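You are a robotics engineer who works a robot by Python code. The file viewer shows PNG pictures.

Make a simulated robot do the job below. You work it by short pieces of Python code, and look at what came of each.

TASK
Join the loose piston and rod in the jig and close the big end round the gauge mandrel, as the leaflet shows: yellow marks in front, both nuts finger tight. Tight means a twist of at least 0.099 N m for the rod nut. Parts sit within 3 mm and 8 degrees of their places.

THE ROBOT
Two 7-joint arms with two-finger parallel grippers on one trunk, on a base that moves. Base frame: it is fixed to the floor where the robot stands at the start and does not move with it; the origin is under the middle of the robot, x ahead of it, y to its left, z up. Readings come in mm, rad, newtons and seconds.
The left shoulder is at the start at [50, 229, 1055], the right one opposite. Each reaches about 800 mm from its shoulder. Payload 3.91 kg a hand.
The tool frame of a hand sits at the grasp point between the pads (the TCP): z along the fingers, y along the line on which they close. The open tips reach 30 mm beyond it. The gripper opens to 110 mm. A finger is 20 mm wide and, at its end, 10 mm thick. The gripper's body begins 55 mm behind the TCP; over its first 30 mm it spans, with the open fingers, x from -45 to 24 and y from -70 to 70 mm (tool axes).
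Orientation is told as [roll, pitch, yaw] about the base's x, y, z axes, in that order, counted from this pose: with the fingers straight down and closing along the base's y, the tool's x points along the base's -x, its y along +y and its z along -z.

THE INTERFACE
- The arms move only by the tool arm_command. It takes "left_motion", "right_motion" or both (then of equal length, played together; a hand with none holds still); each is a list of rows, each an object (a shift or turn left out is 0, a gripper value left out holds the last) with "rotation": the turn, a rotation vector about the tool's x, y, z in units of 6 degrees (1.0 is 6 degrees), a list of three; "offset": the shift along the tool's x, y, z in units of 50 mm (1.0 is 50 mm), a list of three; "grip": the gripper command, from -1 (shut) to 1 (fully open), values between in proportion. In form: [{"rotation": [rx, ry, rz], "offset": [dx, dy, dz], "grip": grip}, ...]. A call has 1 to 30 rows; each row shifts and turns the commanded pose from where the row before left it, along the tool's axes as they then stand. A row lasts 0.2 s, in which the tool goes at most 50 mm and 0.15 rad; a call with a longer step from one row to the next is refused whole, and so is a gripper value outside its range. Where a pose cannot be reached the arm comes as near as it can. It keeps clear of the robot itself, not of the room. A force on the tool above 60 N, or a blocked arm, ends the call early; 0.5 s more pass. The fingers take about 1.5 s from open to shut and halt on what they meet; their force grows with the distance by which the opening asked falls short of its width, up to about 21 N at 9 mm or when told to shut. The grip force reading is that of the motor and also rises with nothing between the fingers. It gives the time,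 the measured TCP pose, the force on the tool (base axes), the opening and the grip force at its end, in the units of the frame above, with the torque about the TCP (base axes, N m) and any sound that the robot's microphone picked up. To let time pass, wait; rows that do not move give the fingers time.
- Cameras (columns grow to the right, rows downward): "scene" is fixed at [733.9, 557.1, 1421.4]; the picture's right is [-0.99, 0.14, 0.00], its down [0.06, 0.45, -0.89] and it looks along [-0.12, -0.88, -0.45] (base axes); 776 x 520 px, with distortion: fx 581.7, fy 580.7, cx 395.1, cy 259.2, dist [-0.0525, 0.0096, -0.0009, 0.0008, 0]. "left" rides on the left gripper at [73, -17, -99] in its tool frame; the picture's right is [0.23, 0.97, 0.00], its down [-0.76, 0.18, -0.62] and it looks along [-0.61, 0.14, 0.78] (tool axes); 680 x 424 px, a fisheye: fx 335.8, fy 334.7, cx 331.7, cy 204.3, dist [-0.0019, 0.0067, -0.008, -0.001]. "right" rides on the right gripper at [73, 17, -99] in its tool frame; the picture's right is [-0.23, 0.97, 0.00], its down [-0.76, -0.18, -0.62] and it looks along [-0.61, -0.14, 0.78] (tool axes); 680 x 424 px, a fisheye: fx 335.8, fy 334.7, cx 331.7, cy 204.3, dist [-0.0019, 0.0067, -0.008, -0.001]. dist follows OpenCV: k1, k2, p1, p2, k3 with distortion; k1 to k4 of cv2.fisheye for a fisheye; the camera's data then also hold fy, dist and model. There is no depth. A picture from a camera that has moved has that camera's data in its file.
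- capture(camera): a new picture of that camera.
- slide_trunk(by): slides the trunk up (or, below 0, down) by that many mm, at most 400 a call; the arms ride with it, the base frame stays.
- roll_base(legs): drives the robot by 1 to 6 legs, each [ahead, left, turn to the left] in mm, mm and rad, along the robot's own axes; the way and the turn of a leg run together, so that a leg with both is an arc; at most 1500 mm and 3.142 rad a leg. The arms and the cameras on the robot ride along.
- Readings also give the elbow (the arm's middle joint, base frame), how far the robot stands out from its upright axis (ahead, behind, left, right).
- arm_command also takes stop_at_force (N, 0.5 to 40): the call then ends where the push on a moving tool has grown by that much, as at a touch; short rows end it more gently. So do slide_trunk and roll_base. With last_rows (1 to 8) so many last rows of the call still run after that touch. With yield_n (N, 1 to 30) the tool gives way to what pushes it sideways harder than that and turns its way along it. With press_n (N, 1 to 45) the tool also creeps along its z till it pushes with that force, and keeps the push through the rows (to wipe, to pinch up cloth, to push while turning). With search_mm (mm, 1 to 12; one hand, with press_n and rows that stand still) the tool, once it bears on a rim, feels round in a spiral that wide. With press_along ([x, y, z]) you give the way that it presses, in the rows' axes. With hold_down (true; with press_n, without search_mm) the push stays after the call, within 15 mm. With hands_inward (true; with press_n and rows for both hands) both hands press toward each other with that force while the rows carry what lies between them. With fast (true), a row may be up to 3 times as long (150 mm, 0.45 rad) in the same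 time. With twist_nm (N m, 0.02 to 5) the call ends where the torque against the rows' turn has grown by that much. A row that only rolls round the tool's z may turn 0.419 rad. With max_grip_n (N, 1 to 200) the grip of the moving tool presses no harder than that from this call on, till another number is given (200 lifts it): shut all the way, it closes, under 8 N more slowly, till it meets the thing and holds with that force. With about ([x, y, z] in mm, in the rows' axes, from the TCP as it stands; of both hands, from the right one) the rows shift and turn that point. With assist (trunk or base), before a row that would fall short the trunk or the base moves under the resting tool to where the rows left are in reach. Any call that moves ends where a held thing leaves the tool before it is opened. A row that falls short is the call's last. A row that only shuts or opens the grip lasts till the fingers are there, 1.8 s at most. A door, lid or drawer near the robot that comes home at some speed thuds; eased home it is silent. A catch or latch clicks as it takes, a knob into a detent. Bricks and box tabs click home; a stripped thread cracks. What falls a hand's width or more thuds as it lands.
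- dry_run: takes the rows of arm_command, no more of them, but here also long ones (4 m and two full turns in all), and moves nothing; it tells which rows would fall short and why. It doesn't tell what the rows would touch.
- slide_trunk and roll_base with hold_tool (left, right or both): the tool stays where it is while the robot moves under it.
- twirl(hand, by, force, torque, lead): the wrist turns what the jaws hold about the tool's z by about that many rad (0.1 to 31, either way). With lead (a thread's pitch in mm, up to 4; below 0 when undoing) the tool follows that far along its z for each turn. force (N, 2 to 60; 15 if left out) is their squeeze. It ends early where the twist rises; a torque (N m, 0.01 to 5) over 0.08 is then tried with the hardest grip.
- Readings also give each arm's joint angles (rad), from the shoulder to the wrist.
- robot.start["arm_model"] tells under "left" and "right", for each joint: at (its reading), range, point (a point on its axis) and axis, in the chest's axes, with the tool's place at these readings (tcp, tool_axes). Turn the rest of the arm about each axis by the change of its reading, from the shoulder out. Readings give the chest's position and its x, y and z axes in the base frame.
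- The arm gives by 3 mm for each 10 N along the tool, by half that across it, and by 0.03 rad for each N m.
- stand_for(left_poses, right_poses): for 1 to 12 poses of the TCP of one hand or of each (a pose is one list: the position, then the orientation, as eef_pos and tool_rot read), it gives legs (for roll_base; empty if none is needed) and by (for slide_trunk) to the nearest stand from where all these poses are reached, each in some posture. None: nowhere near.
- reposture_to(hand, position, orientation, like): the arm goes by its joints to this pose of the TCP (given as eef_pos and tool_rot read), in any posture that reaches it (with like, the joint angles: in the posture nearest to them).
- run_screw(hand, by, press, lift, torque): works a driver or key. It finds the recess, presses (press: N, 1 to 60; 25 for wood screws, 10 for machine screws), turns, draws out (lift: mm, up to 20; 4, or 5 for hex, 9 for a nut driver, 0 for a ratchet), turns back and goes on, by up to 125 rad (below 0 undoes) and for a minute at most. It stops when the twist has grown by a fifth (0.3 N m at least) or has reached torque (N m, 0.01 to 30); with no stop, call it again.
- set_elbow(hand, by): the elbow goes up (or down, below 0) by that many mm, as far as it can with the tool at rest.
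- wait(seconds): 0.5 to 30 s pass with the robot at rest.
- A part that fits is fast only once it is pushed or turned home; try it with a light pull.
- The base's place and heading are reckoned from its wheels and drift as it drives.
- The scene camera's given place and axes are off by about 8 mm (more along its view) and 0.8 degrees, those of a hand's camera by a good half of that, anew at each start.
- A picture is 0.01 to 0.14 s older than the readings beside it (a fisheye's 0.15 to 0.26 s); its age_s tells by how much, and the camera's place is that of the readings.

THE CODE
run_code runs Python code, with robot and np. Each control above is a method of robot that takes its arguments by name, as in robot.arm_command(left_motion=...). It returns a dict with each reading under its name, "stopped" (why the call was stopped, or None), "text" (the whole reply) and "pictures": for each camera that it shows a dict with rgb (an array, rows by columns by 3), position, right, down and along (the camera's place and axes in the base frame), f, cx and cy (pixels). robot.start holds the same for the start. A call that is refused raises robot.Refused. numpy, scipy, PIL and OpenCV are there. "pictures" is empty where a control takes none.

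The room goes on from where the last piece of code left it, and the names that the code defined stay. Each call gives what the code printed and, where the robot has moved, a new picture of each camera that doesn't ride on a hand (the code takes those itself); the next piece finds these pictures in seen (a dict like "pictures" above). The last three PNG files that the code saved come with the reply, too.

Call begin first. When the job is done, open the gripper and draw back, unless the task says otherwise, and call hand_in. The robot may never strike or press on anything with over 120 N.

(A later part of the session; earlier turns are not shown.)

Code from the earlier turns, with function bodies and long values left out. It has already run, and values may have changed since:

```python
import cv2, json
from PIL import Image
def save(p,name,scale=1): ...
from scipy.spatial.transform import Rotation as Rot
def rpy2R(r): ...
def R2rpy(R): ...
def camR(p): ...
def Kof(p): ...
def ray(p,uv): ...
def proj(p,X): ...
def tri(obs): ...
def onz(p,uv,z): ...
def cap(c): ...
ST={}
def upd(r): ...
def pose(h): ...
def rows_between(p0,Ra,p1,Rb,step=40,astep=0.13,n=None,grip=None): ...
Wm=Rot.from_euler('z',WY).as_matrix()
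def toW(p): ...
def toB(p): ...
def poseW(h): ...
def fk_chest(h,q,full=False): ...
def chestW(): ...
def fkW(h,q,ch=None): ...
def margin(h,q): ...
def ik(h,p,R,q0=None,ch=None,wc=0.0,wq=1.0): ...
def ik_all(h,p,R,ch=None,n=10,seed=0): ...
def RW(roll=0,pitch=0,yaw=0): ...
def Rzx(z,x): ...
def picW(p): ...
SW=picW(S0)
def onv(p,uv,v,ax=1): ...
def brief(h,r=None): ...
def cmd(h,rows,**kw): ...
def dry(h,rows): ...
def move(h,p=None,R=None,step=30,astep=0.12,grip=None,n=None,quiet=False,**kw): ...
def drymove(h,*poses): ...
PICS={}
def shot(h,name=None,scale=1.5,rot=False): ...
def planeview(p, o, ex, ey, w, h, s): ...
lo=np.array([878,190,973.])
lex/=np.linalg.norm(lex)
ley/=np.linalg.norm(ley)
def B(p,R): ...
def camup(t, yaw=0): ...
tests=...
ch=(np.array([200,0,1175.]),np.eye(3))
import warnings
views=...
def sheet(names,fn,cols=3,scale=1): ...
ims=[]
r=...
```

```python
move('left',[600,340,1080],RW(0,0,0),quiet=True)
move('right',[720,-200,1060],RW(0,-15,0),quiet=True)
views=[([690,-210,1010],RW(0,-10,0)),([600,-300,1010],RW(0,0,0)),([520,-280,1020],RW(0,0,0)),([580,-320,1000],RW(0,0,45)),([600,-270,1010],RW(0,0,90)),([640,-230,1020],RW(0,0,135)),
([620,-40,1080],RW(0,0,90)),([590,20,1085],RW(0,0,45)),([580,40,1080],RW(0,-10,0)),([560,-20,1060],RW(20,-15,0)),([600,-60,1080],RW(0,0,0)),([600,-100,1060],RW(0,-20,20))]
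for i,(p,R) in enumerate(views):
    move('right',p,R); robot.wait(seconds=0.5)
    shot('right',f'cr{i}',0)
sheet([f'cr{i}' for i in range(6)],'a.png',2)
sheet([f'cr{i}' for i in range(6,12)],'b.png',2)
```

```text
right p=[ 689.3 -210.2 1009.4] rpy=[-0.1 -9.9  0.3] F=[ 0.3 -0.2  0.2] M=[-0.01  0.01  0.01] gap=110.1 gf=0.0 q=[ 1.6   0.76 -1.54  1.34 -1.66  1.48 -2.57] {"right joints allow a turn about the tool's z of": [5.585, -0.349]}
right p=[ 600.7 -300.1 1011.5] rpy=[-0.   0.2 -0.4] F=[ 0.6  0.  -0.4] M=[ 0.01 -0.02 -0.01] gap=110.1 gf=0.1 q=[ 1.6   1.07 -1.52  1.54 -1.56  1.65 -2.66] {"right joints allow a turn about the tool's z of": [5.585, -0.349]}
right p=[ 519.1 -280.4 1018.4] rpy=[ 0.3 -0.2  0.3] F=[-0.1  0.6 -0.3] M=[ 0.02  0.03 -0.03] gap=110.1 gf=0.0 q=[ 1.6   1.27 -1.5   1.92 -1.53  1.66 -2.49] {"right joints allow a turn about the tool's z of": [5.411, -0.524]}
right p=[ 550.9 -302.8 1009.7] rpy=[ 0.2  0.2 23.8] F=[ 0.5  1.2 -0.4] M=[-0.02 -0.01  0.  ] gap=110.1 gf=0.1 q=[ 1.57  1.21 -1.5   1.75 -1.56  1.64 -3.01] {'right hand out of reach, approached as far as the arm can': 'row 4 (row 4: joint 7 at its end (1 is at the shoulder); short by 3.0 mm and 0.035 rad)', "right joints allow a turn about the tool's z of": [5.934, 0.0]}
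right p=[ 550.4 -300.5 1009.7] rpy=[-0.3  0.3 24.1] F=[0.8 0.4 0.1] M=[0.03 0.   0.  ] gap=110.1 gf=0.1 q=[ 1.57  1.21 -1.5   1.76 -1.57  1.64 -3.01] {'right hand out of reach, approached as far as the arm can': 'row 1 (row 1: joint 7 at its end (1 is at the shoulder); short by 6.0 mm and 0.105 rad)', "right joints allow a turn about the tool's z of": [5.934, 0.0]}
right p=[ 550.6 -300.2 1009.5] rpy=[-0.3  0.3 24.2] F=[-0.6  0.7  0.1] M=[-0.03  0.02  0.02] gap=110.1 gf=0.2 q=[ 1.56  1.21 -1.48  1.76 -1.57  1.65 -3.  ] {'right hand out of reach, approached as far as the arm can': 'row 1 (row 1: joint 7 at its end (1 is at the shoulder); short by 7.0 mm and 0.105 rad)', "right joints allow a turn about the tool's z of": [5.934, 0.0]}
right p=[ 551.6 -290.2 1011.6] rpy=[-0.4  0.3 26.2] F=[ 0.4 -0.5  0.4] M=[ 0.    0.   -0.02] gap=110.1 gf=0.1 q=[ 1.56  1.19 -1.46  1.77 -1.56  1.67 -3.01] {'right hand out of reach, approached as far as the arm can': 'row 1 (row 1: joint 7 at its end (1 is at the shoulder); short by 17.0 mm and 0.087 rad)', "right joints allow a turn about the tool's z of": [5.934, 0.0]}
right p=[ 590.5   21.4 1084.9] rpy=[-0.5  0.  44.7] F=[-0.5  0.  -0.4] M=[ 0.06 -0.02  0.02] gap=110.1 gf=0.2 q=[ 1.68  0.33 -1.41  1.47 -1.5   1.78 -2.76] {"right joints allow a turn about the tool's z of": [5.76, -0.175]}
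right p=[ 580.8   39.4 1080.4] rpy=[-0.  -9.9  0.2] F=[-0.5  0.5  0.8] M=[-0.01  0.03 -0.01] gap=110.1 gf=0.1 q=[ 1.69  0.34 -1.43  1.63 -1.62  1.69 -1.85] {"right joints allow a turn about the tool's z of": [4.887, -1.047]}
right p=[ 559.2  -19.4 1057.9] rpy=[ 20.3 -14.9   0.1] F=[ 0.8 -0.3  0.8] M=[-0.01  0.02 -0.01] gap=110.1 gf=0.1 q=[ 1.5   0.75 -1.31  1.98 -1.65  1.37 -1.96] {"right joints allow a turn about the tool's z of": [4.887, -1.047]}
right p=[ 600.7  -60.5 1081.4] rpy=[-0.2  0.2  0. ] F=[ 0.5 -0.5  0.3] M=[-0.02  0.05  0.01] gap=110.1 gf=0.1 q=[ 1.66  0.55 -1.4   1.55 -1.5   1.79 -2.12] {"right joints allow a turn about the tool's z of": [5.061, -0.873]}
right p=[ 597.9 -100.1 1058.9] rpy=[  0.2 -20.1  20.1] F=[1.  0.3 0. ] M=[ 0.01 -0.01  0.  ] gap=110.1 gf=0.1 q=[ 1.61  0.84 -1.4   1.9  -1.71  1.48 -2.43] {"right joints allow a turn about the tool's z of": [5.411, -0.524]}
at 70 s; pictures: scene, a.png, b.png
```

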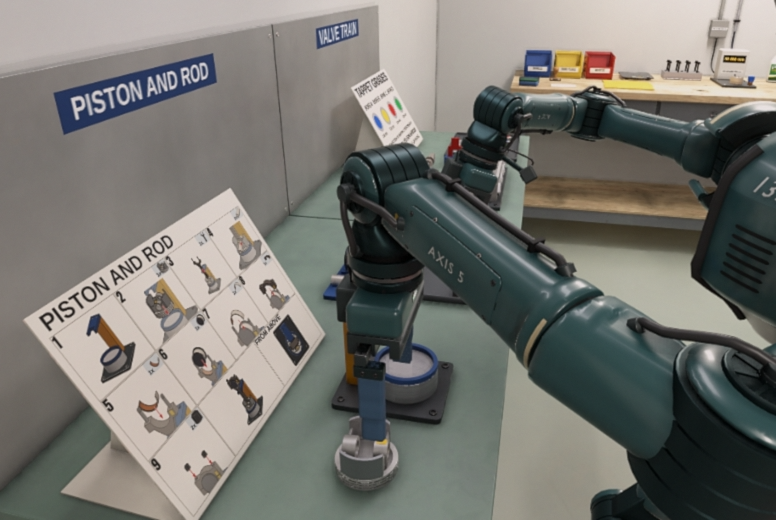

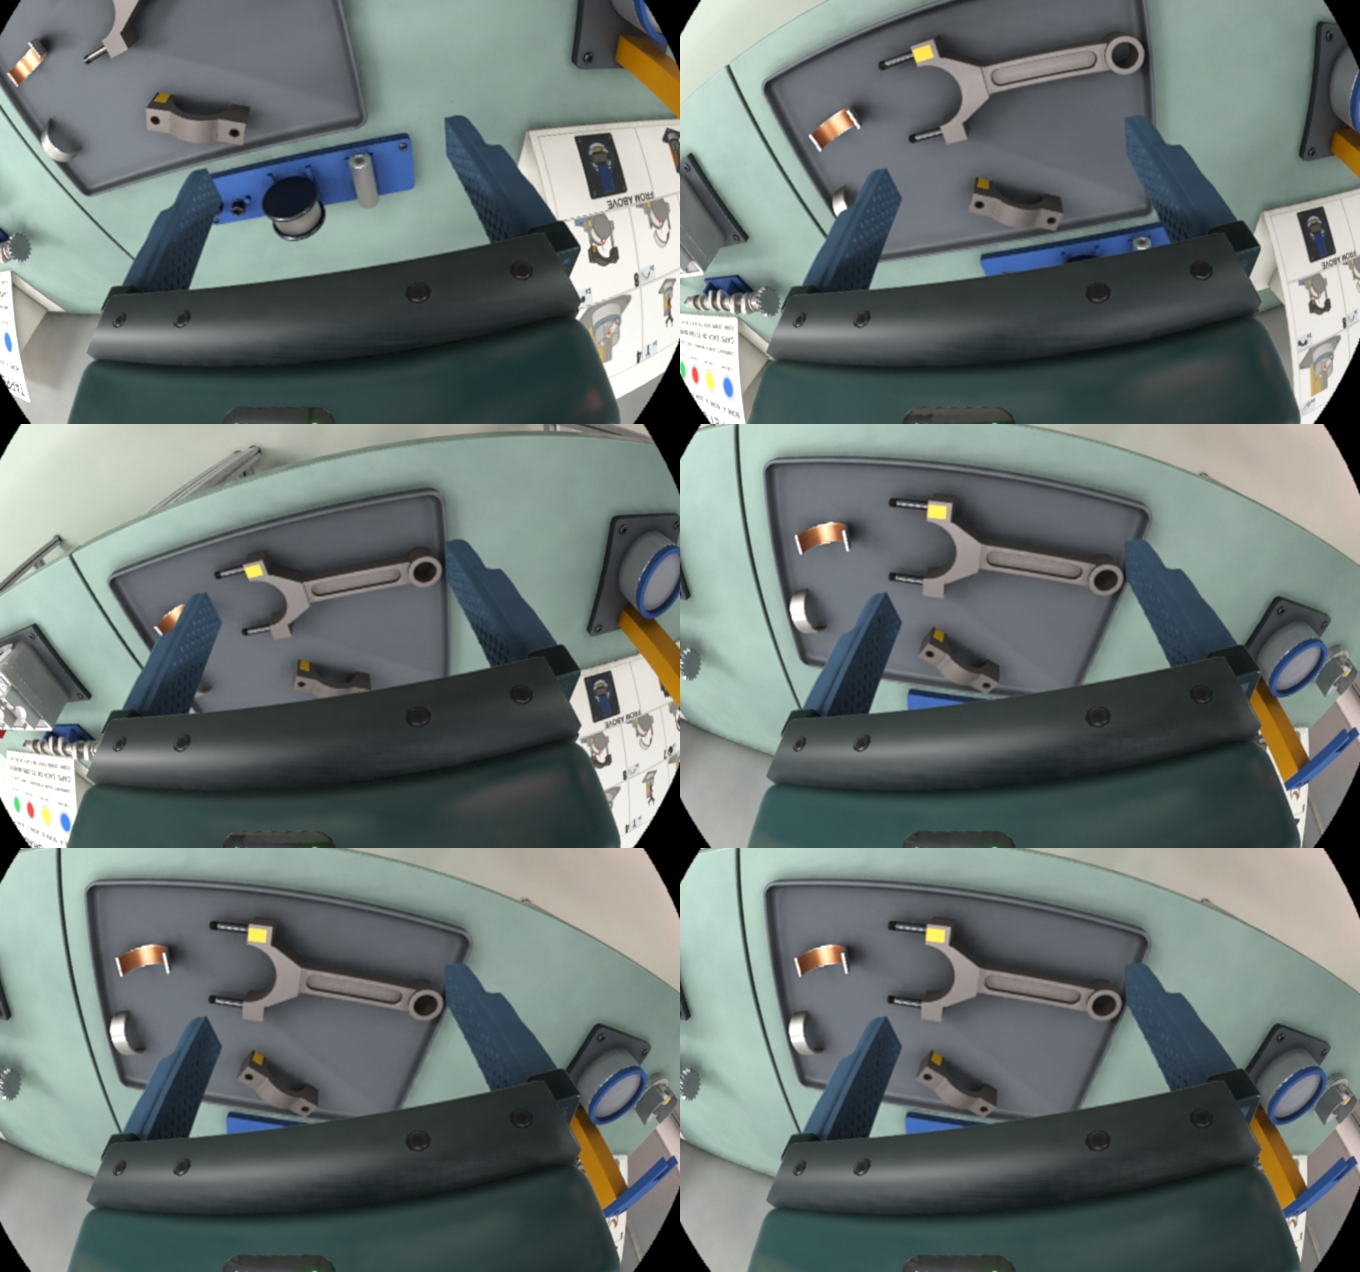

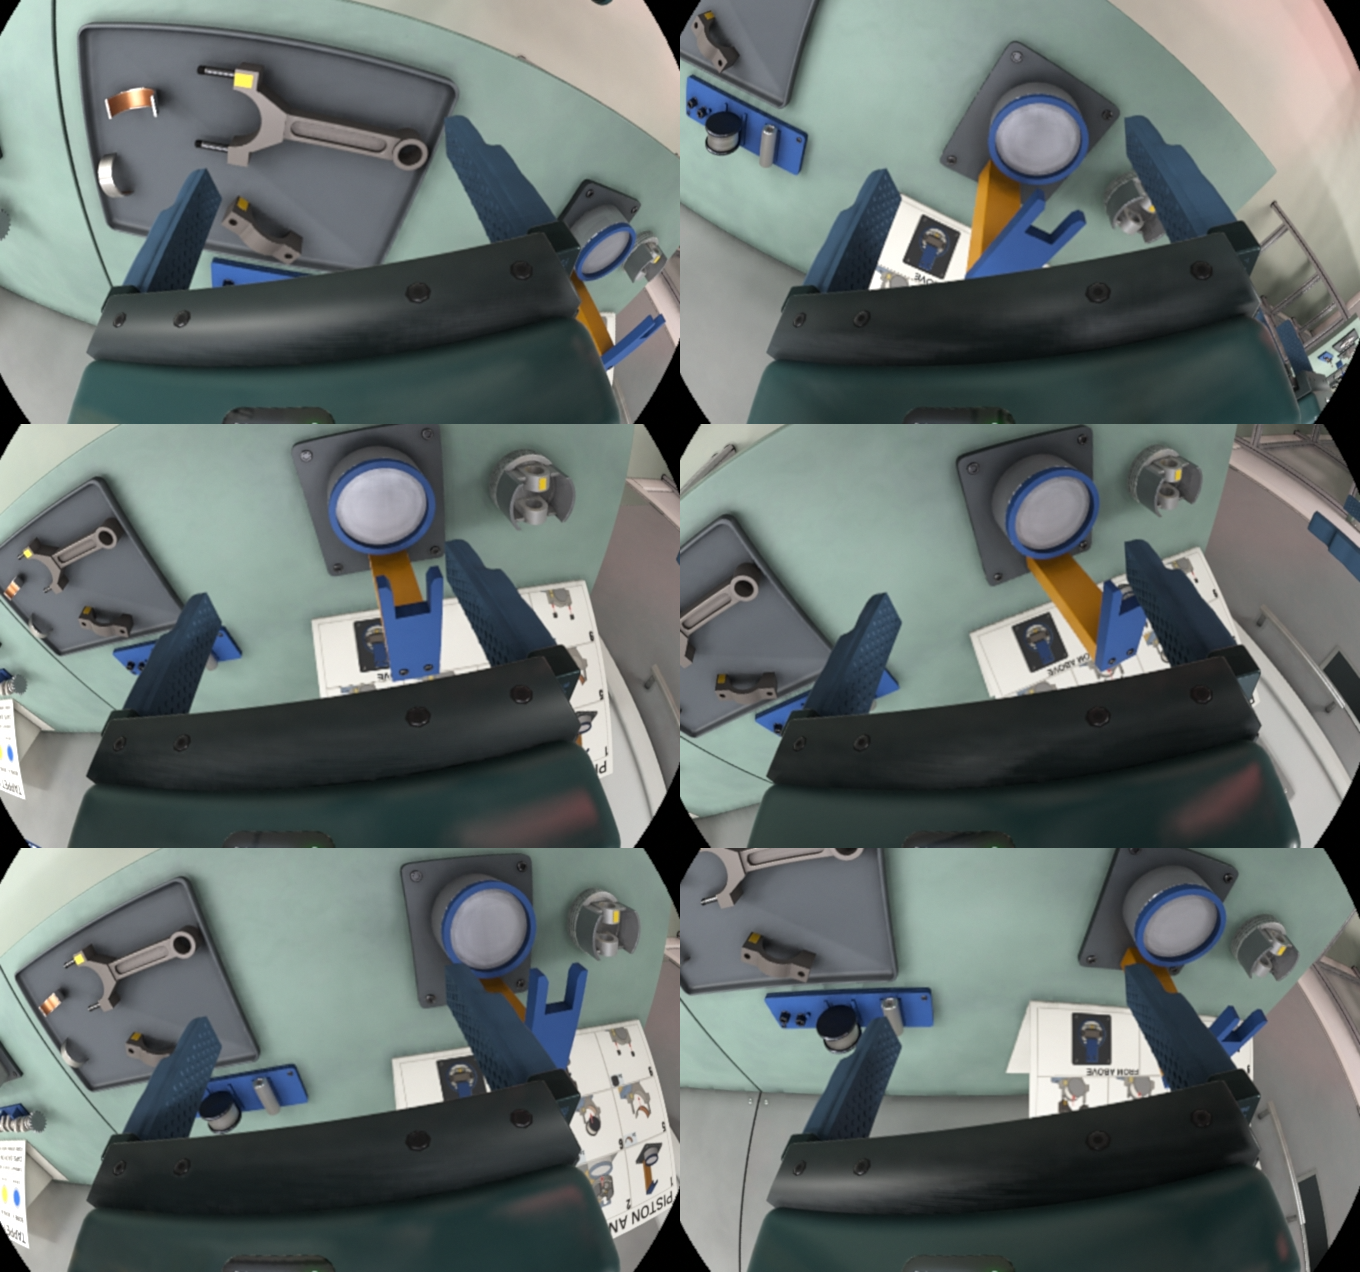

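```python
class Abort(Exception): pass
def move(h,p=None,R=None,step=30,astep=0.12,grip=None,n=None,quiet=False,check=True,**kw):
    p0,Ra=poseW(h)
    if p is None:p=p0
    if R is None:R=Ra
    rows=rows_between(p0,Ra,np.array(p,float),R,step,astep,n,grip)
    if check and (np.linalg.norm(p-p0)>25 or Rot.from_matrix(Ra.T@R).magnitude()>0.1):
        t=dry(h,rows_between(p0,Ra,np.array(p,float),R,n=min(len(rows),20)))['text']
        if 'every row is in reach' not in t: raise Abort(t)
    for i in range(0,len(rows),30):
        r=cmd(h,rows[i:i+30],**kw)
        if r['stopped']: break
        if any('out of reach' in k for k in r): brief(h,r); raise Abort('reach')
    if not quiet or r['stopped']: brief(h,r)
    if r['stopped'] and not kw: raise Abort(r['stopped'])
    return r
def brief(h,r=None):
    p,R=poseW(h)
    s=f"{h} p={p.round(1)} z={R[:,2].round(3)} y={R[:,1].round(3)} F={toW(ST[h+'_wrist_force']).round(1)} M={toW(ST[h+'_moment']).round(2)} gap={ST[h+'_finger_gap']} gf={ST[h+'_finger_force']} mg={margin(h,np.array(ST[h+'_joint angles'])).min():.2f} el={toW(ST[h+'_elbow']).round()}"
    if r is not None:
        if r.get('stopped'): s+=' STOPPED: '+str(r['stopped'])
        ex={k:v for k,v in r.items() if k not in robot.start and 'allow a turn' not in k}
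        if ex: s+=' '+str(ex)
    print(s)
views=[([620,-230,1030],RW(0,0,-45)),([600,-230,1020],RW(0,0,-90)),([620,-290,1010],RW(0,0,-135)),([660,-290,1010],RW(0,0,-179)),([640,-290,1000],RW(0,20,-179)),([600,-320,990],RW(20,0,-90)),([620,-20,1090],RW(0,0,-100)),([640,30,1090],RW(0,0,-170))]
for i,(p,R) in enumerate(views):
    if i==6: move('right',[600,-200,1090],RW(0,0,-100),quiet=True)
    move('right',p,R); robot.wait(seconds=0.5)
    shot('right',f'cr{i+12}',0)
sheet([f'cr{i}' for i in range(12,20)],'a.png',2)
```

```text
right p=[ 620.8 -230.4 1030.8] z=[-0.001 -0.002 -1.   ] y=[ 0.708  0.706 -0.002] F=[0.4 0.5 0.4] M=[-0.01  0.02 -0.01] gap=110.1 gf=0.0 mg=0.30 el=[ 369. -387. 1182.]
right p=[ 600.3 -230.5 1020.7] z=[ 0.004 -0.002 -1.   ] y=[ 1.    -0.007  0.004] F=[0.1 0.3 0.1] M=[-0.01  0.02 -0.04] gap=110.1 gf=0.0 mg=0.31 el=[ 352. -402. 1173.]
right p=[ 619.4 -289.3 1010.1] z=[-0.005  0.001 -1.   ] y=[ 0.707 -0.707 -0.004] F=[-0.3  0.3  0.2] M=[ 0.01 -0.01  0.05] gap=110.1 gf=0.1 mg=0.34 el=[ 344. -404. 1173.]
right p=[ 661.8 -289.2 1010.3] z=[ 0.002 -0.003 -1.   ] y=[ 0.017 -1.     0.003] F=[-0.3  0.2  0. ] M=[-0.03  0.01 -0.01] gap=110.1 gf=0.0 mg=0.34 el=[ 376. -378. 1169.]
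right p=[ 638.8 -291.4 1000.5] z=[ 0.341  0.014 -0.94 ] y=[ 0.023 -1.    -0.007] F=[-0.3  0.3 -0.7] M=[ 0.04 -0.01  0.  ] gap=110.1 gf=0.1 mg=0.68 el=[ 308. -429. 1157.]
right p=[ 599.3 -319.1  990.6] z=[ 0.346 -0.001 -0.938] y=[0.938 0.004 0.346] F=[-0.2  0.2 -0.5] M=[0.02 0.01 0.02] gap=110.1 gf=0.1 mg=0.71 el=[ 261. -448. 1169.]
right p=[ 618.8  -20.6 1091.8] z=[-0.001  0.002 -1.   ] y=[ 0.985 -0.175 -0.001] F=[1.4 0.3 1. ] M=[ 0.03 -0.05  0.02] gap=110.1 gf=0.1 mg=0.23 el=[ 447. -257. 1217.]
right p=[ 640.7   30.7 1088.9] z=[-0.005  0.    -1.   ] y=[ 0.175 -0.985 -0.001] F=[-0.8  0.6  0.8] M=[ 0.04 -0.01 -0.01] gap=110.1 gf=0.1 mg=0.26 el=[ 456. -202. 1223.]
at 92 s; pictures: scene, a.png
```

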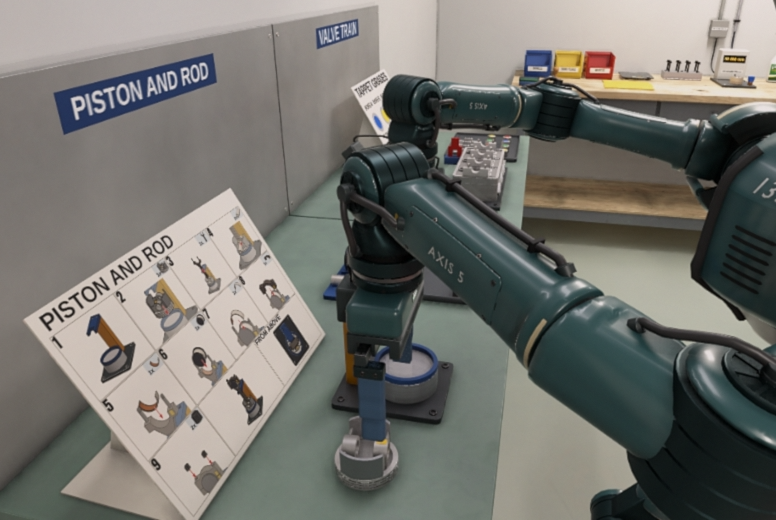

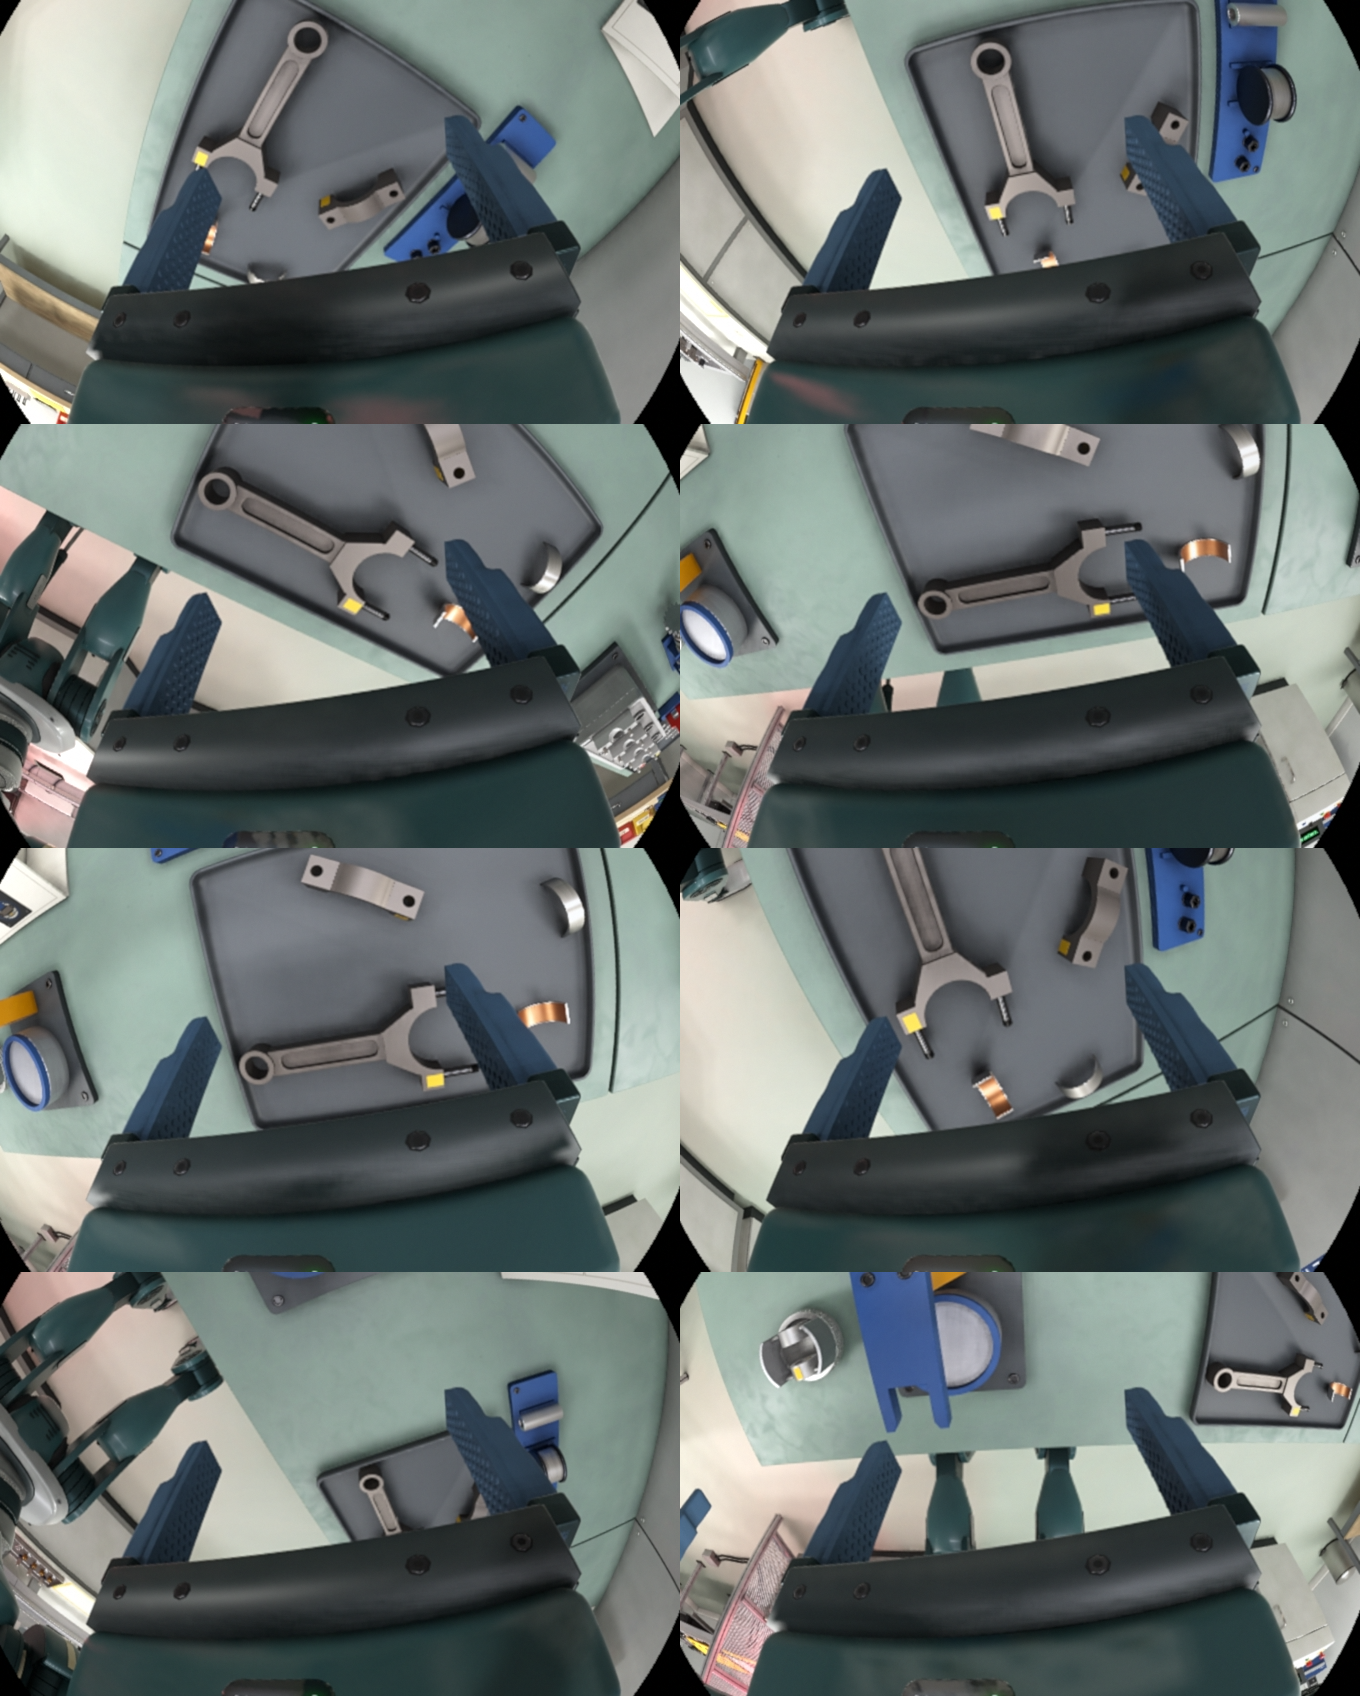

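```python
P=PICS
init={'Jfr':[('cl1',(190,13)),('cl3',(264,182))],'Jfl':[('cl1',(305,29)),('cl3',(278,93))],'Jbl':[('cl1',(281,153)),('cl3',(407,121)),('cl7',(323,110))],'Jbr':[('cl7',(225,98)),('cr7',(271,159))],
'Fr':[('cl7',(226,216)),('cl4',(119,105))],'Fl':[('cl7',(252,220)),('cl4',(141,128))],'PY':[('cl1',(407,114)),('cl0',(354,54)),('cl7',(461,87))],
'RY':[('cr1',(243,52)),('cr16',(435,232))],'RS':[('cr1',(445,55)),('cr16',(256,219))],'C1':[('cr1',(302,197)),('cr16',(409,53)),('cr0',(156,118))],'C2':[('cr1',(371,216)),('cr16',(317,22)),('cr0',(234,127))],'H1':[('cr0',(402,146)),('cr12',(522,117))]}
LM={}
for k,o in init.items():
    X,e=tri([(P[n],uv) for n,uv in o]); print(k,X.round(1),e); LM[k]=dict(X=X,ex=np.array([0,-1.,0]),ey=np.array([-1.,0,0]),sz={'RS':36,'RY':22,'PY':18,'C1':16,'C2':16}.get(k,16))
# nominal mount
for n in ['cl0','cl3','cr1','cr15']:
    p=P[n];t,R=p['tcp'];print(n,R.T@(p['position']-t),(R.T@camR(p)).T.round(3).tolist())
```

```text
Jfr [581.7  13.4 828.1] [0.3, 0.2]
Jfl [581.7 137.8 826.6] [0.4, 0.3]
Jbl [733.3 139.1 831.4] [1.7, 0.8, 2.2]
Jbr [730.5  24.8 850.6] [0.6, 0.6]
Fr [ 720.1   68.5 1008.7] [1.8, 2.3]
Fl [ 720.1   89.5 1007.7] [2.2, 2.7]
PY [626.4 249.1 890.1] [0.5, 0.8, 0.3]
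RY [ 558.8 -350.8  878.3] [4.7, 4.1]
RS [ 592.7 -213.1  877.5] [4.5, 4.1]
C1 [ 694.4 -348.7  878.8] [4.2, 4.4, 4.5]
C2 [ 726.7 -291.6  879.5] [3.1, 6.6, 2.3]
H1 [ 803.7 -163.1  846.7] [1.9, 1.8]
cl0 [ 73.182 -16.88  -98.254] [[0.228, 0.974, 0.002], [-0.762, 0.18, -0.623], [-0.607, 0.141, 0.783]]
cl3 [ 72.477 -17.799 -98.882] [[0.23, 0.973, -0.001], [-0.762, 0.18, -0.622], [-0.606, 0.144, 0.783]]
cr1 [ 75.029  16.569 -98.075] [[-0.225, 0.974, -0.0], [-0.763, -0.176, -0.622], [-0.607, -0.14, 0.783]]
cr15 [ 71.041  18.229 -96.504] [[-0.221, 0.975, 0.002], [-0.763, -0.172, -0.623], [-0.607, -0.139, 0.782]]
at 92 s; pictures: none, as the robot has not moved
```

```python
names=[f'cl{i}' for i in range(9)]+[f'cr{i}' for i in range(20)]
NOM={}
for h in('left','right'):
    ns=[n for n in P if P[n].get('hand')==h]
    t=np.mean([P[n]['tcp'][1].T@(P[n]['position']-P[n]['tcp'][0]) for n in ns],0)
    R=Rot.from_matrix([P[n]['tcp'][1].T@camR(P[n]) for n in ns]).mean().as_matrix()
    print(h,t,np.std([P[n]['tcp'][1].T@(P[n]['position']-P[n]['tcp'][0]) for n in ns],0), np.std([Rot.from_matrix(R.T@P[n]['tcp'][1].T@camR(P[n])).as_rotvec() for n in ns],0))
    NOM[h]=(np.array([73,-17 if h=='left' else 17,-99.]),R)
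CAL={h:np.zeros(6) for h in NOM}
def fuse(p):
    if 'tcpf' not in p:
        t,R=p['tcp']; mt,mR=NOM[p['hand']]
        p['raw']=(p['position'].copy(),camR(p))
        R2=p['raw'][1]@mR.T; Rf=Rot.from_matrix([R,R2]).mean().as_matrix()
        p['tcpf']=(0.5*(t+p['raw'][0]-Rf@mt),Rf); p['dv']=np.zeros(6)
def toolpose(p,dv=None):
    t,R=p['tcpf']; dv=p['dv'] if dv is None else dv
    return t+dv[:3],Rot.from_rotvec(dv[3:]).as_matrix()@R
def setcam(p,cal=None,dv=None):
    fuse(p); c=CAL[p['hand']] if cal is None else cal
    t,R=toolpose(p,dv); mt,mR=NOM[p['hand']]
    C=R@Rot.from_rotvec(c[3:]).as_matrix()@mR
    p['position']=t+R@(mt+c[:3]); p['right'],p['down'],p['along']=C.T
    return p
for n in P:
    if 'hand' in P[n]: setcam(P[n])
MASK={}
for h,polys in {'left':[[(0,300),(38,255),(60,195),(95,185),(150,122),(185,93),(212,96),(211,140),(166,222),(470,265),(438,186),(456,149),(480,155),(510,195),(552,275),(580,280),(600,350),(680,350),(680,424),(0,424)]],
  'right':[[(0,350),(85,345),(102,285),(122,282),(160,208),(200,165),(212,167),(225,200),(195,286),(485,240),(442,155),(442,114),(470,113),(508,145),(555,218),(582,240),(585,310),(680,330),(680,424),(0,424)]]}.items():
    m=np.zeros((424,680),np.uint8); cv2.fillPoly(m,[np.array(polys[0])],255); MASK[h]=m
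def patch(p,lm,sz,s=3):
    xs=(np.arange(int(sz*s))+0.5)/s-sz/2; X,Y=np.meshgrid(xs,xs)
    Pp=lm['X']+X[...,None]*lm['ex']+Y[...,None]*lm['ey']
    uv=proj(p,Pp.reshape(-1,3)).reshape(X.shape+(2,)).astype(np.float32)
    im=cv2.remap(p['rgb'],uv[...,0],uv[...,1],cv2.INTER_CUBIC)
    bad=cv2.remap(MASK[p['hand']],uv[...,0],uv[...,1],cv2.INTER_NEAREST,borderValue=255,borderMode=cv2.BORDER_CONSTANT)>0
    return im,bad
def quality(p,lm):
    d=p['position']-lm['X'];D=np.linalg.norm(d);n=np.cross(lm['ex'],lm['ey']);return abs(d@n)/D/D
def match(p,lm,srch,thr=0.75):
    s=3; im,bad=patch(p,lm,lm['sz']+2*srch)
    if bad.mean()>0.6: return None
    r=cv2.matchTemplate(im,lm['T'],cv2.TM_CCOEFF_NORMED); _,mx,_,(x,y)=cv2.minMaxLoc(r)
    n=lm['T'].shape[0]
    if mx<thr or not(0<x<r.shape[1]-1 and 0<y<r.shape[0]-1) or bad[y:y+n,x:x+n].mean()>0.03: return None
    dx=0.5*(r[y,x-1]-r[y,x+1])/(r[y,x-1]-2*r[y,x]+r[y,x+1]); dy=0.5*(r[y-1,x]-r[y+1,x])/(r[y-1,x]-2*r[y,x]+r[y+1,x])
    return proj(p,lm['X']+lm['ex']*((x+dx)/s-srch)+lm['ey']*((y+dy)/s-srch)),mx
def BA(OBS,names,sp=0.6,sr=0.0015,sig=0.4):
    ks=sorted({k for k,n,uv in OBS}); ns=[n for n in names if any(o[1]==n for o in OBS)]
    x0=np.r_[CAL['left'],CAL['right'],np.concatenate([LM[k]['X'] for k in ks]),np.concatenate([P[n]['dv'] for n in ns])]
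    byn={n:([ks.index(k) for k,m,uv in OBS if m==n],np.array([uv for k,m,uv in OBS if m==n])) for n in ns}
    o=12+3*len(ks)
    from scipy.sparse import lil_matrix
    def f(x):
        X=x[12:o].reshape(-1,3); out=[]
        for i,n in enumerate(ns):
            p=P[n]; dv=x[o+6*i:o+6*i+6]; setcam(p,x[0:6] if p['hand']=='left' else x[6:12],dv)
            r=(proj(p,X[byn[n][0]]).reshape(-1,2)-byn[n][1]).ravel()/sig
            out.append(np.sign(r)*np.sqrt(2*4*(np.sqrt(1+r*r/4)-1))); out.append(np.r_[dv[:3]/sp,dv[3:]/sr])
        out.append(x[:12]/np.tile([4,4,4,.01,.01,.01],2))
        return np.concatenate(out)
    m=len(f(x0)); S=lil_matrix((m,len(x0)),dtype=int); r=0
    for i,n in enumerate(ns):
        c=0 if P[n]['hand']=='left' else 6
        for j in byn[n][0]:
            S[r:r+2,c:c+6]=1;S[r:r+2,12+3*j:15+3*j]=1;S[r:r+2,o+6*i:o+6*i+6]=1;r+=2
        S[r:r+6,o+6*i:o+6*i+6]=1;r+=6
    S[r:,:12]=1
    from scipy.optimize._numdiff import approx_derivative,group_columns
    g=group_columns(S); x=x0.copy()
    for it in range(8):
        J=approx_derivative(f,x,method='2-point',abs_step=1e-5,sparsity=(S,g)).toarray(); r=f(x)
        H=J.T@J; x=x-np.linalg.solve(H+1e-6*np.eye(len(x)),J.T@r)
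    f(x); CAL['left']=x[:6].copy();CAL['right']=x[6:12].copy()
    for j,k in enumerate(ks): LM[k]['X']=x[12+3*j:15+3*j].copy()
    for i,n in enumerate(ns): P[n]['dv']=x[o+6*i:o+6*i+6].copy()
    for n in P:
        if 'hand' in P[n]: setcam(P[n])
    e=np.array([np.linalg.norm(proj(P[n],LM[k]['X'])-uv) for k,n,uv in OBS])
    sd=np.sqrt(np.diag(np.linalg.inv(H+1e-6*np.eye(len(x)))))
    print('n',len(OBS),'med',np.median(e).round(2),'p90',np.percentile(e,90).round(2),'dv sd',x[o:].reshape(-1,6).std(0).round(4))
    for h,c in(('left',0),('right',6)): print(' ',h,CAL[h][:3],np.degrees(CAL[h][3:]),'sd',sd[c:c+3],np.degrees(sd[c+3:c+6]))
    return e
for k in('Jfr','Jfl','Jbl','Jbr'):
    n,uv=init[k][0]; LM[k]['X']=onz(P[n],uv,842)
def settempl(k):
    n,uv=LM[k].get('ref') or init[k][0]; lm=LM[k]; nn=np.cross(lm['ex'],lm['ey']); d=ray(P[n],uv)
    X=P[n]['position']+d*((lm['X']-P[n]['position'])@nn)/(d@nn)
    lm['T']=patch(P[n],dict(lm,X=X),lm['sz'])[0]
for it,srch in enumerate([14,8,4]):
    OBS=[]
    for k in LM:
        settempl(k)
        for n in names:
            if quality(P[n],LM[k])<0.0014: continue
            m=match(P[n],LM[k],srch,0.7)
            if m: OBS.append((k,n,m[0]))
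    e=BA(OBS,names)
for k in LM: print(k,LM[k]['X'].round(1),sum(o[0]==k for o in OBS),np.round([x for x,o in zip(e,OBS) if o[0]==k],1))
```

```text
left [ 73.528 -16.982 -98.973] [0.993 0.558 0.738] [0.001 0.002 0.002]
right [ 73.796  16.806 -97.841] [1.368 1.024 0.892] [0.002 0.002 0.002]
n 90 med 0.2 p90 0.48 dv sd [0.37  0.311 0.341 0.001 0.001 0.001]
  left [-6.689  0.055  1.738] [-0.285 -0.353 -0.082] sd [1.013 1.306 1.189] [0.213 0.177 0.149]
  right [ 1.028  5.355 -2.384] [0.17  0.082 0.235] sd [0.52  0.453 0.921] [0.075 0.098 0.065]
n 91 med 0.14 p90 0.26 dv sd [0.319 0.263 0.228 0.    0.    0.   ]
  left [-5.72   0.083  0.549] [-0.231 -0.517 -0.053] sd [1.073 1.29  1.156] [0.208 0.188 0.152]
  right [ 2.231  4.302 -1.861] [-0.037 -0.169  0.168] sd [0.516 0.453 0.904] [0.076 0.098 0.064]
n 92 med 0.15 p90 0.31 dv sd [0.344 0.275 0.229 0.    0.    0.001]
  left [-5.965 -0.38   0.653] [-0.289 -0.496 -0.188] sd [1.028 1.286 1.152] [0.209 0.179 0.146]
  right [ 2.226  4.17  -1.918] [-0.039 -0.194  0.137] sd [0.499 0.425 0.899] [0.069 0.094 0.063]
Jfr [586.4  27.6 858.6] 2 [0. 0.]
Jfl [588.5 140.4 843.3] 1 [0.]
Jbl [724.  142.5 860.3] 8 [0.2 0.1 0.1 0.2 0.1 0.1 0.3 0.5]
Jbr [735.1  28.6 859.4] 10 [0.2 0.5 0.1 0.5 0.2 0.3 0.5 0.2 0.3 1. ]
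Fr [ 714.1   74.2 1021. ] 2 [0. 0.]
Fl [ 712.4   94.2 1021.5] 2 [0.2 0.2]
PY [633.8 249.3 894.9] 12 [0.2 0.3 0.  0.2 0.  0.1 0.1 0.1 0.1 0.3 0.1 0.2]
RY [ 557.4 -351.6  876.1] 11 [0.3 0.1 0.1 0.2 0.1 0.2 0.1 0.2 0.1 0.2 0.1]
RS [ 592.  -211.5  875.9] 12 [0.2 0.2 0.4 0.1 0.2 0.1 0.3 0.2 0.2 0.2 0.2 0.3]
C1 [ 689.9 -345.4  880. ] 14 [0.3 0.1 0.1 0.1 0.1 0.  0.1 0.  0.1 0.2 0.1 0.4 0.2 0.1]
C2 [ 725.6 -290.6  879.9] 12 [0.1 0.  0.  0.1 0.2 0.  0.2 0.2 0.1 0.  0.2 0.1]
H1 [ 795.8 -160.3  860.7] 6 [0.1 0.1 0.2 0.1 0.4 0.3]
at 92 s; pictures: none, as the robot has not moved
```

```python
for k in('Jfr','Jfl'):
    n,uv=init[k][0]; LM[k]['X']=onz(P[n],uv,859.5)
# leaflet landmarks
nl=np.cross(lex,ley); ley2=np.cross(nl,lex); ley2/=np.linalg.norm(ley2)
cnt=0
for ref in['cl3','cl6','cr8']:
    p=P[ref]; im=planeview(p,lo,lex,ley2,400,280,1); g=cv2.GaussianBlur(cv2.cvtColor(im,cv2.COLOR_RGB2GRAY),(0,0),1.5)
    for x,y in cv2.goodFeaturesToTrack(g,25,0.02,35,blockSize=15)[:,0]:
        X=lo+lex*(x-200)+ley2*(y-140); lm=dict(X=X,ex=lex,ey=ley2,sz=36,ref=(ref,proj(p,X)))
        im2,bad=patch(p,lm,44)
        if bad.any() or np.median(im2)<90 or abs(x-200)>180 or abs(y-140)>125: continue
        LM[f'L{cnt}']=lm; cnt+=1
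print(cnt)
LM['cup']=dict(X=onz(P['cl1'],(230,80),902),ex=np.array([0,-1.,0]),ey=np.array([-1.,0,0]),sz=80,ref=('cl1',(230,80)))
for it,srch in enumerate([12,6,4]):
    OBS=[]
    for k in LM:
        settempl(k); o=[]
        for n in names:
            if quality(P[n],LM[k])<0.0014: continue
            m=match(P[n],LM[k],srch,0.8 if k[0]=='L' else 0.55)
            if m: o.append((k,n,m[0]))
        if len(o)>=3 and k!='cup': OBS+=o
    e=BA(OBS,names,sig=0.3)
for k in LM:
    if k[0]!='L': print(k,LM[k]['X'].round(1),sum(o[0]==k for o in OBS),np.round([x for x,o in zip(e,OBS) if o[0]==k],1))
def toolpts(p,pts):
    t,R=toolpose(p); return np.array(pts,float)@R.T+t
def overlay(p,lines,box=None,scale=4,pts=(),color=(255,0,0)):
    im=p['rgb']; x0,y0,x1,y1=box or (0,0,im.shape[1],im.shape[0])
    x0=max(0,int(x0));y0=max(0,int(y0));x1=min(im.shape[1],int(x1));y1=min(im.shape[0],int(y1))
    c=cv2.resize(im[y0:y1,x0:x1],None,fx=scale,fy=scale,interpolation=cv2.INTER_CUBIC)
    T=lambda uv:((uv.reshape(-1,2)-[x0,y0]+0.5)*scale-0.5)
    for L in lines:
        L=np.array(L,float)
        if len(L)<12: L=np.concatenate([np.linspace(a,b,6) for a,b in zip(L[:-1],L[1:])])
        cv2.polylines(c,[(T(proj(p,L))*16).astype(np.int32)],False,color,1,cv2.LINE_AA,4)
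    for X in pts:
        cv2.circle(c,tuple((T(proj(p,X))[0]*16).astype(int)),32,(0,255,0),-1,cv2.LINE_AA,4)
    return c
def fingers(p,gap):
    return [toolpts(p,[[-10,s*gap/2,-40],[-10,s*gap/2,30],[10,s*gap/2,30],[10,s*gap/2,-40]]) for s in(-1,1)]
sheet([overlay(P['cl1'],fingers(P['cl1'],110),(120,70,560,270),3),overlay(P['cr1'],fingers(P['cr1'],110),(120,90,560,290),3)],'a.png',1)
```

```text
25
n 177 med 0.12 p90 0.28 dv sd [0.368 0.327 0.296 0.    0.001 0.001]
  left [-5.391  0.593  1.19 ] [-0.163 -0.614 -0.053] sd [0.535 0.586 0.96 ] [0.085 0.083 0.092]
  right [ 1.989  4.449 -1.818] [-0.003 -0.145  0.165] sd [0.388 0.349 0.834] [0.056 0.072 0.053]
n 176 med 0.1 p90 0.24 dv sd [0.369 0.319 0.28  0.001 0.001 0.001]
  left [-5.288  0.259  0.342] [-0.199 -0.586 -0.168] sd [0.536 0.587 0.956] [0.085 0.082 0.092]
  right [ 2.067  4.368 -2.283] [-0.003 -0.158  0.134] sd [0.388 0.348 0.831] [0.056 0.072 0.053]
n 176 med 0.11 p90 0.25 dv sd [0.366 0.324 0.27  0.    0.001 0.001]
  left [-5.382  0.23   0.754] [-0.202 -0.6   -0.117] sd [0.546 0.587 0.959] [0.085 0.085 0.092]
  right [ 2.044  4.415 -2.068] [-0.003 -0.156  0.152] sd [0.388 0.348 0.834] [0.056 0.072 0.053]
Jfr [586.2  27.6 859. ] 3 [0.1 0.3 0.2]
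Jfl [585.6 141.1 860.1] 3 [0.  0.1 0.2]
Jbl [724.3 142.5 860.1] 11 [0.2 0.1 0.  0.5 0.4 0.2 0.1 0.2 0.3 0.  0.7]
Jbr [734.9  28.7 859.6] 10 [0.1 0.5 0.1 0.2 0.  0.3 0.5 0.2 0.2 1. ]
Fr [ 714.1   74.2 1021. ] 0 []
Fl [ 712.4   94.2 1021.5] 0 []
PY [634.  249.5 894.7] 12 [0.  0.3 0.1 0.2 0.2 0.1 0.1 0.  0.1 0.2 0.1 0.2]
RY [ 557.4 -351.6  876.2] 11 [0.2 0.  0.1 0.2 0.1 0.2 0.1 0.3 0.1 0.3 0.1]
RS [ 592.  -211.5  875.9] 12 [0.2 0.2 0.2 0.  0.2 0.1 0.3 0.2 0.3 0.2 0.1 0.2]
C1 [ 689.9 -345.3  880.1] 14 [0.2 0.2 0.1 0.1 0.1 0.  0.  0.  0.1 0.2 0.1 0.4 0.1 0.1]
C2 [ 725.6 -290.6  880.1] 12 [0.2 0.1 0.  0.1 0.1 0.  0.2 0.1 0.1 0.  0.1 0.1]
H1 [ 795.9 -160.3  860.6] 6 [0.1 0.  0.2 0.  0.3 0.2]
cup [634.6  87.3 902. ] 0 []
at 92 s; pictures: a.png
```

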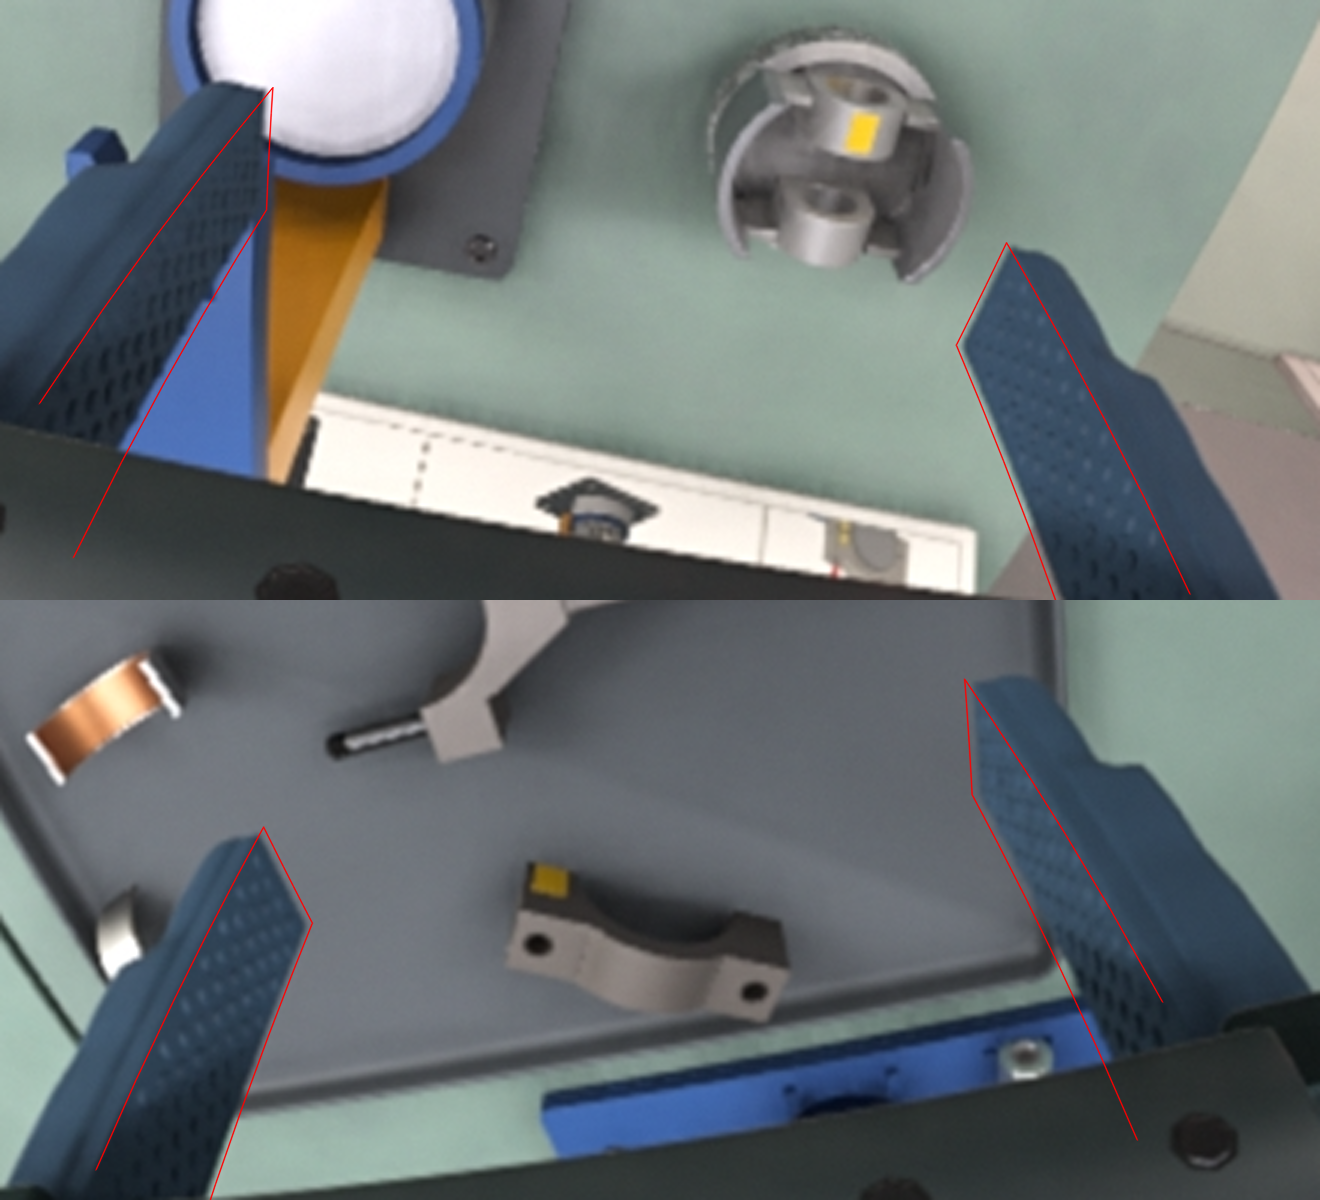

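```python
def gridview(p,o,ex,ey,w,h,s,g=10,lines=(),lab=None):
    o=np.array(o,float);ex=np.array(ex,float);ey=np.array(ey,float)
    im=planeview(p,o,ex,ey,w,h,s).copy()
    for e,half,horiz in((ex,w/2,True),(ey,h/2,False)):
        a=int(np.argmax(np.abs(e)))
        if abs(e[a])>0.9999: c0=o[a]; sg=np.sign(e[a])
        else: c0=0; sg=1
        for val in np.arange(np.ceil((c0-half)/g)*g,c0+half,g):
            t=int(round(((val-c0)*sg+half)*s-0.5))
            ov=im.copy()
            if horiz: cv2.line(ov,(t,0),(t,im.shape[0]),(0,255,255),1)
            else: cv2.line(ov,(0,t),(im.shape[1],t),(0,255,255),1)
            im=cv2.addWeighted(ov,0.25,im,0.75,0)
            if g*s>=34 or round(val/g)%2==0: cv2.putText(im,f'{val:.0f}',(t-14,12) if horiz else (1,t+4),0,0.4,(255,0,0),1,cv2.LINE_AA)
    nn=np.cross(ex,ey)
    for L in lines:
        L=np.array(L,float); d=L-p['position']; Q=p['position']+d*(((o-p['position'])@nn)/(d@nn))[:,None]
        uv=np.c_[((Q-o)@ex+w/2)*s-0.5,((Q-o)@ey+h/2)*s-0.5]
        cv2.polylines(im,[(uv*16).astype(np.int32)],False,(255,0,0),1,cv2.LINE_AA,4)
    if lab: cv2.putText(im,lab,(30,im.shape[0]-8),0,0.5,(255,255,0),1,cv2.LINE_AA)
    return im
def top(n,o,w,h,s,**k): return gridview(P[n] if isinstance(n,str) else n,o,[0,-1,0],[-1,0,0],w,h,s,lab=n if isinstance(n,str) else None,**k)
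def front(n,o,w,h,s,**k): return gridview(P[n] if isinstance(n,str) else n,o,[0,-1,0],[0,0,-1],w,h,s,lab=n if isinstance(n,str) else None,**k)
def side(n,o,w,h,s,**k): return gridview(P[n] if isinstance(n,str) else n,o,[1,0,0],[0,0,-1],w,h,s,lab=n if isinstance(n,str) else None,**k)
sheet([top(n,[635,85,902],120,120,4) for n in['cl1','cl3','cl7','cr7','cr8','cr10']],'a.png',3)
sheet([top(n,[665,85,1021],80,140,5) for n in['cl0','cl4','cl7','cr7','cr8','cr19']],'b.png',3)
```

```text
at 92 s; pictures: a.png, b.png
```

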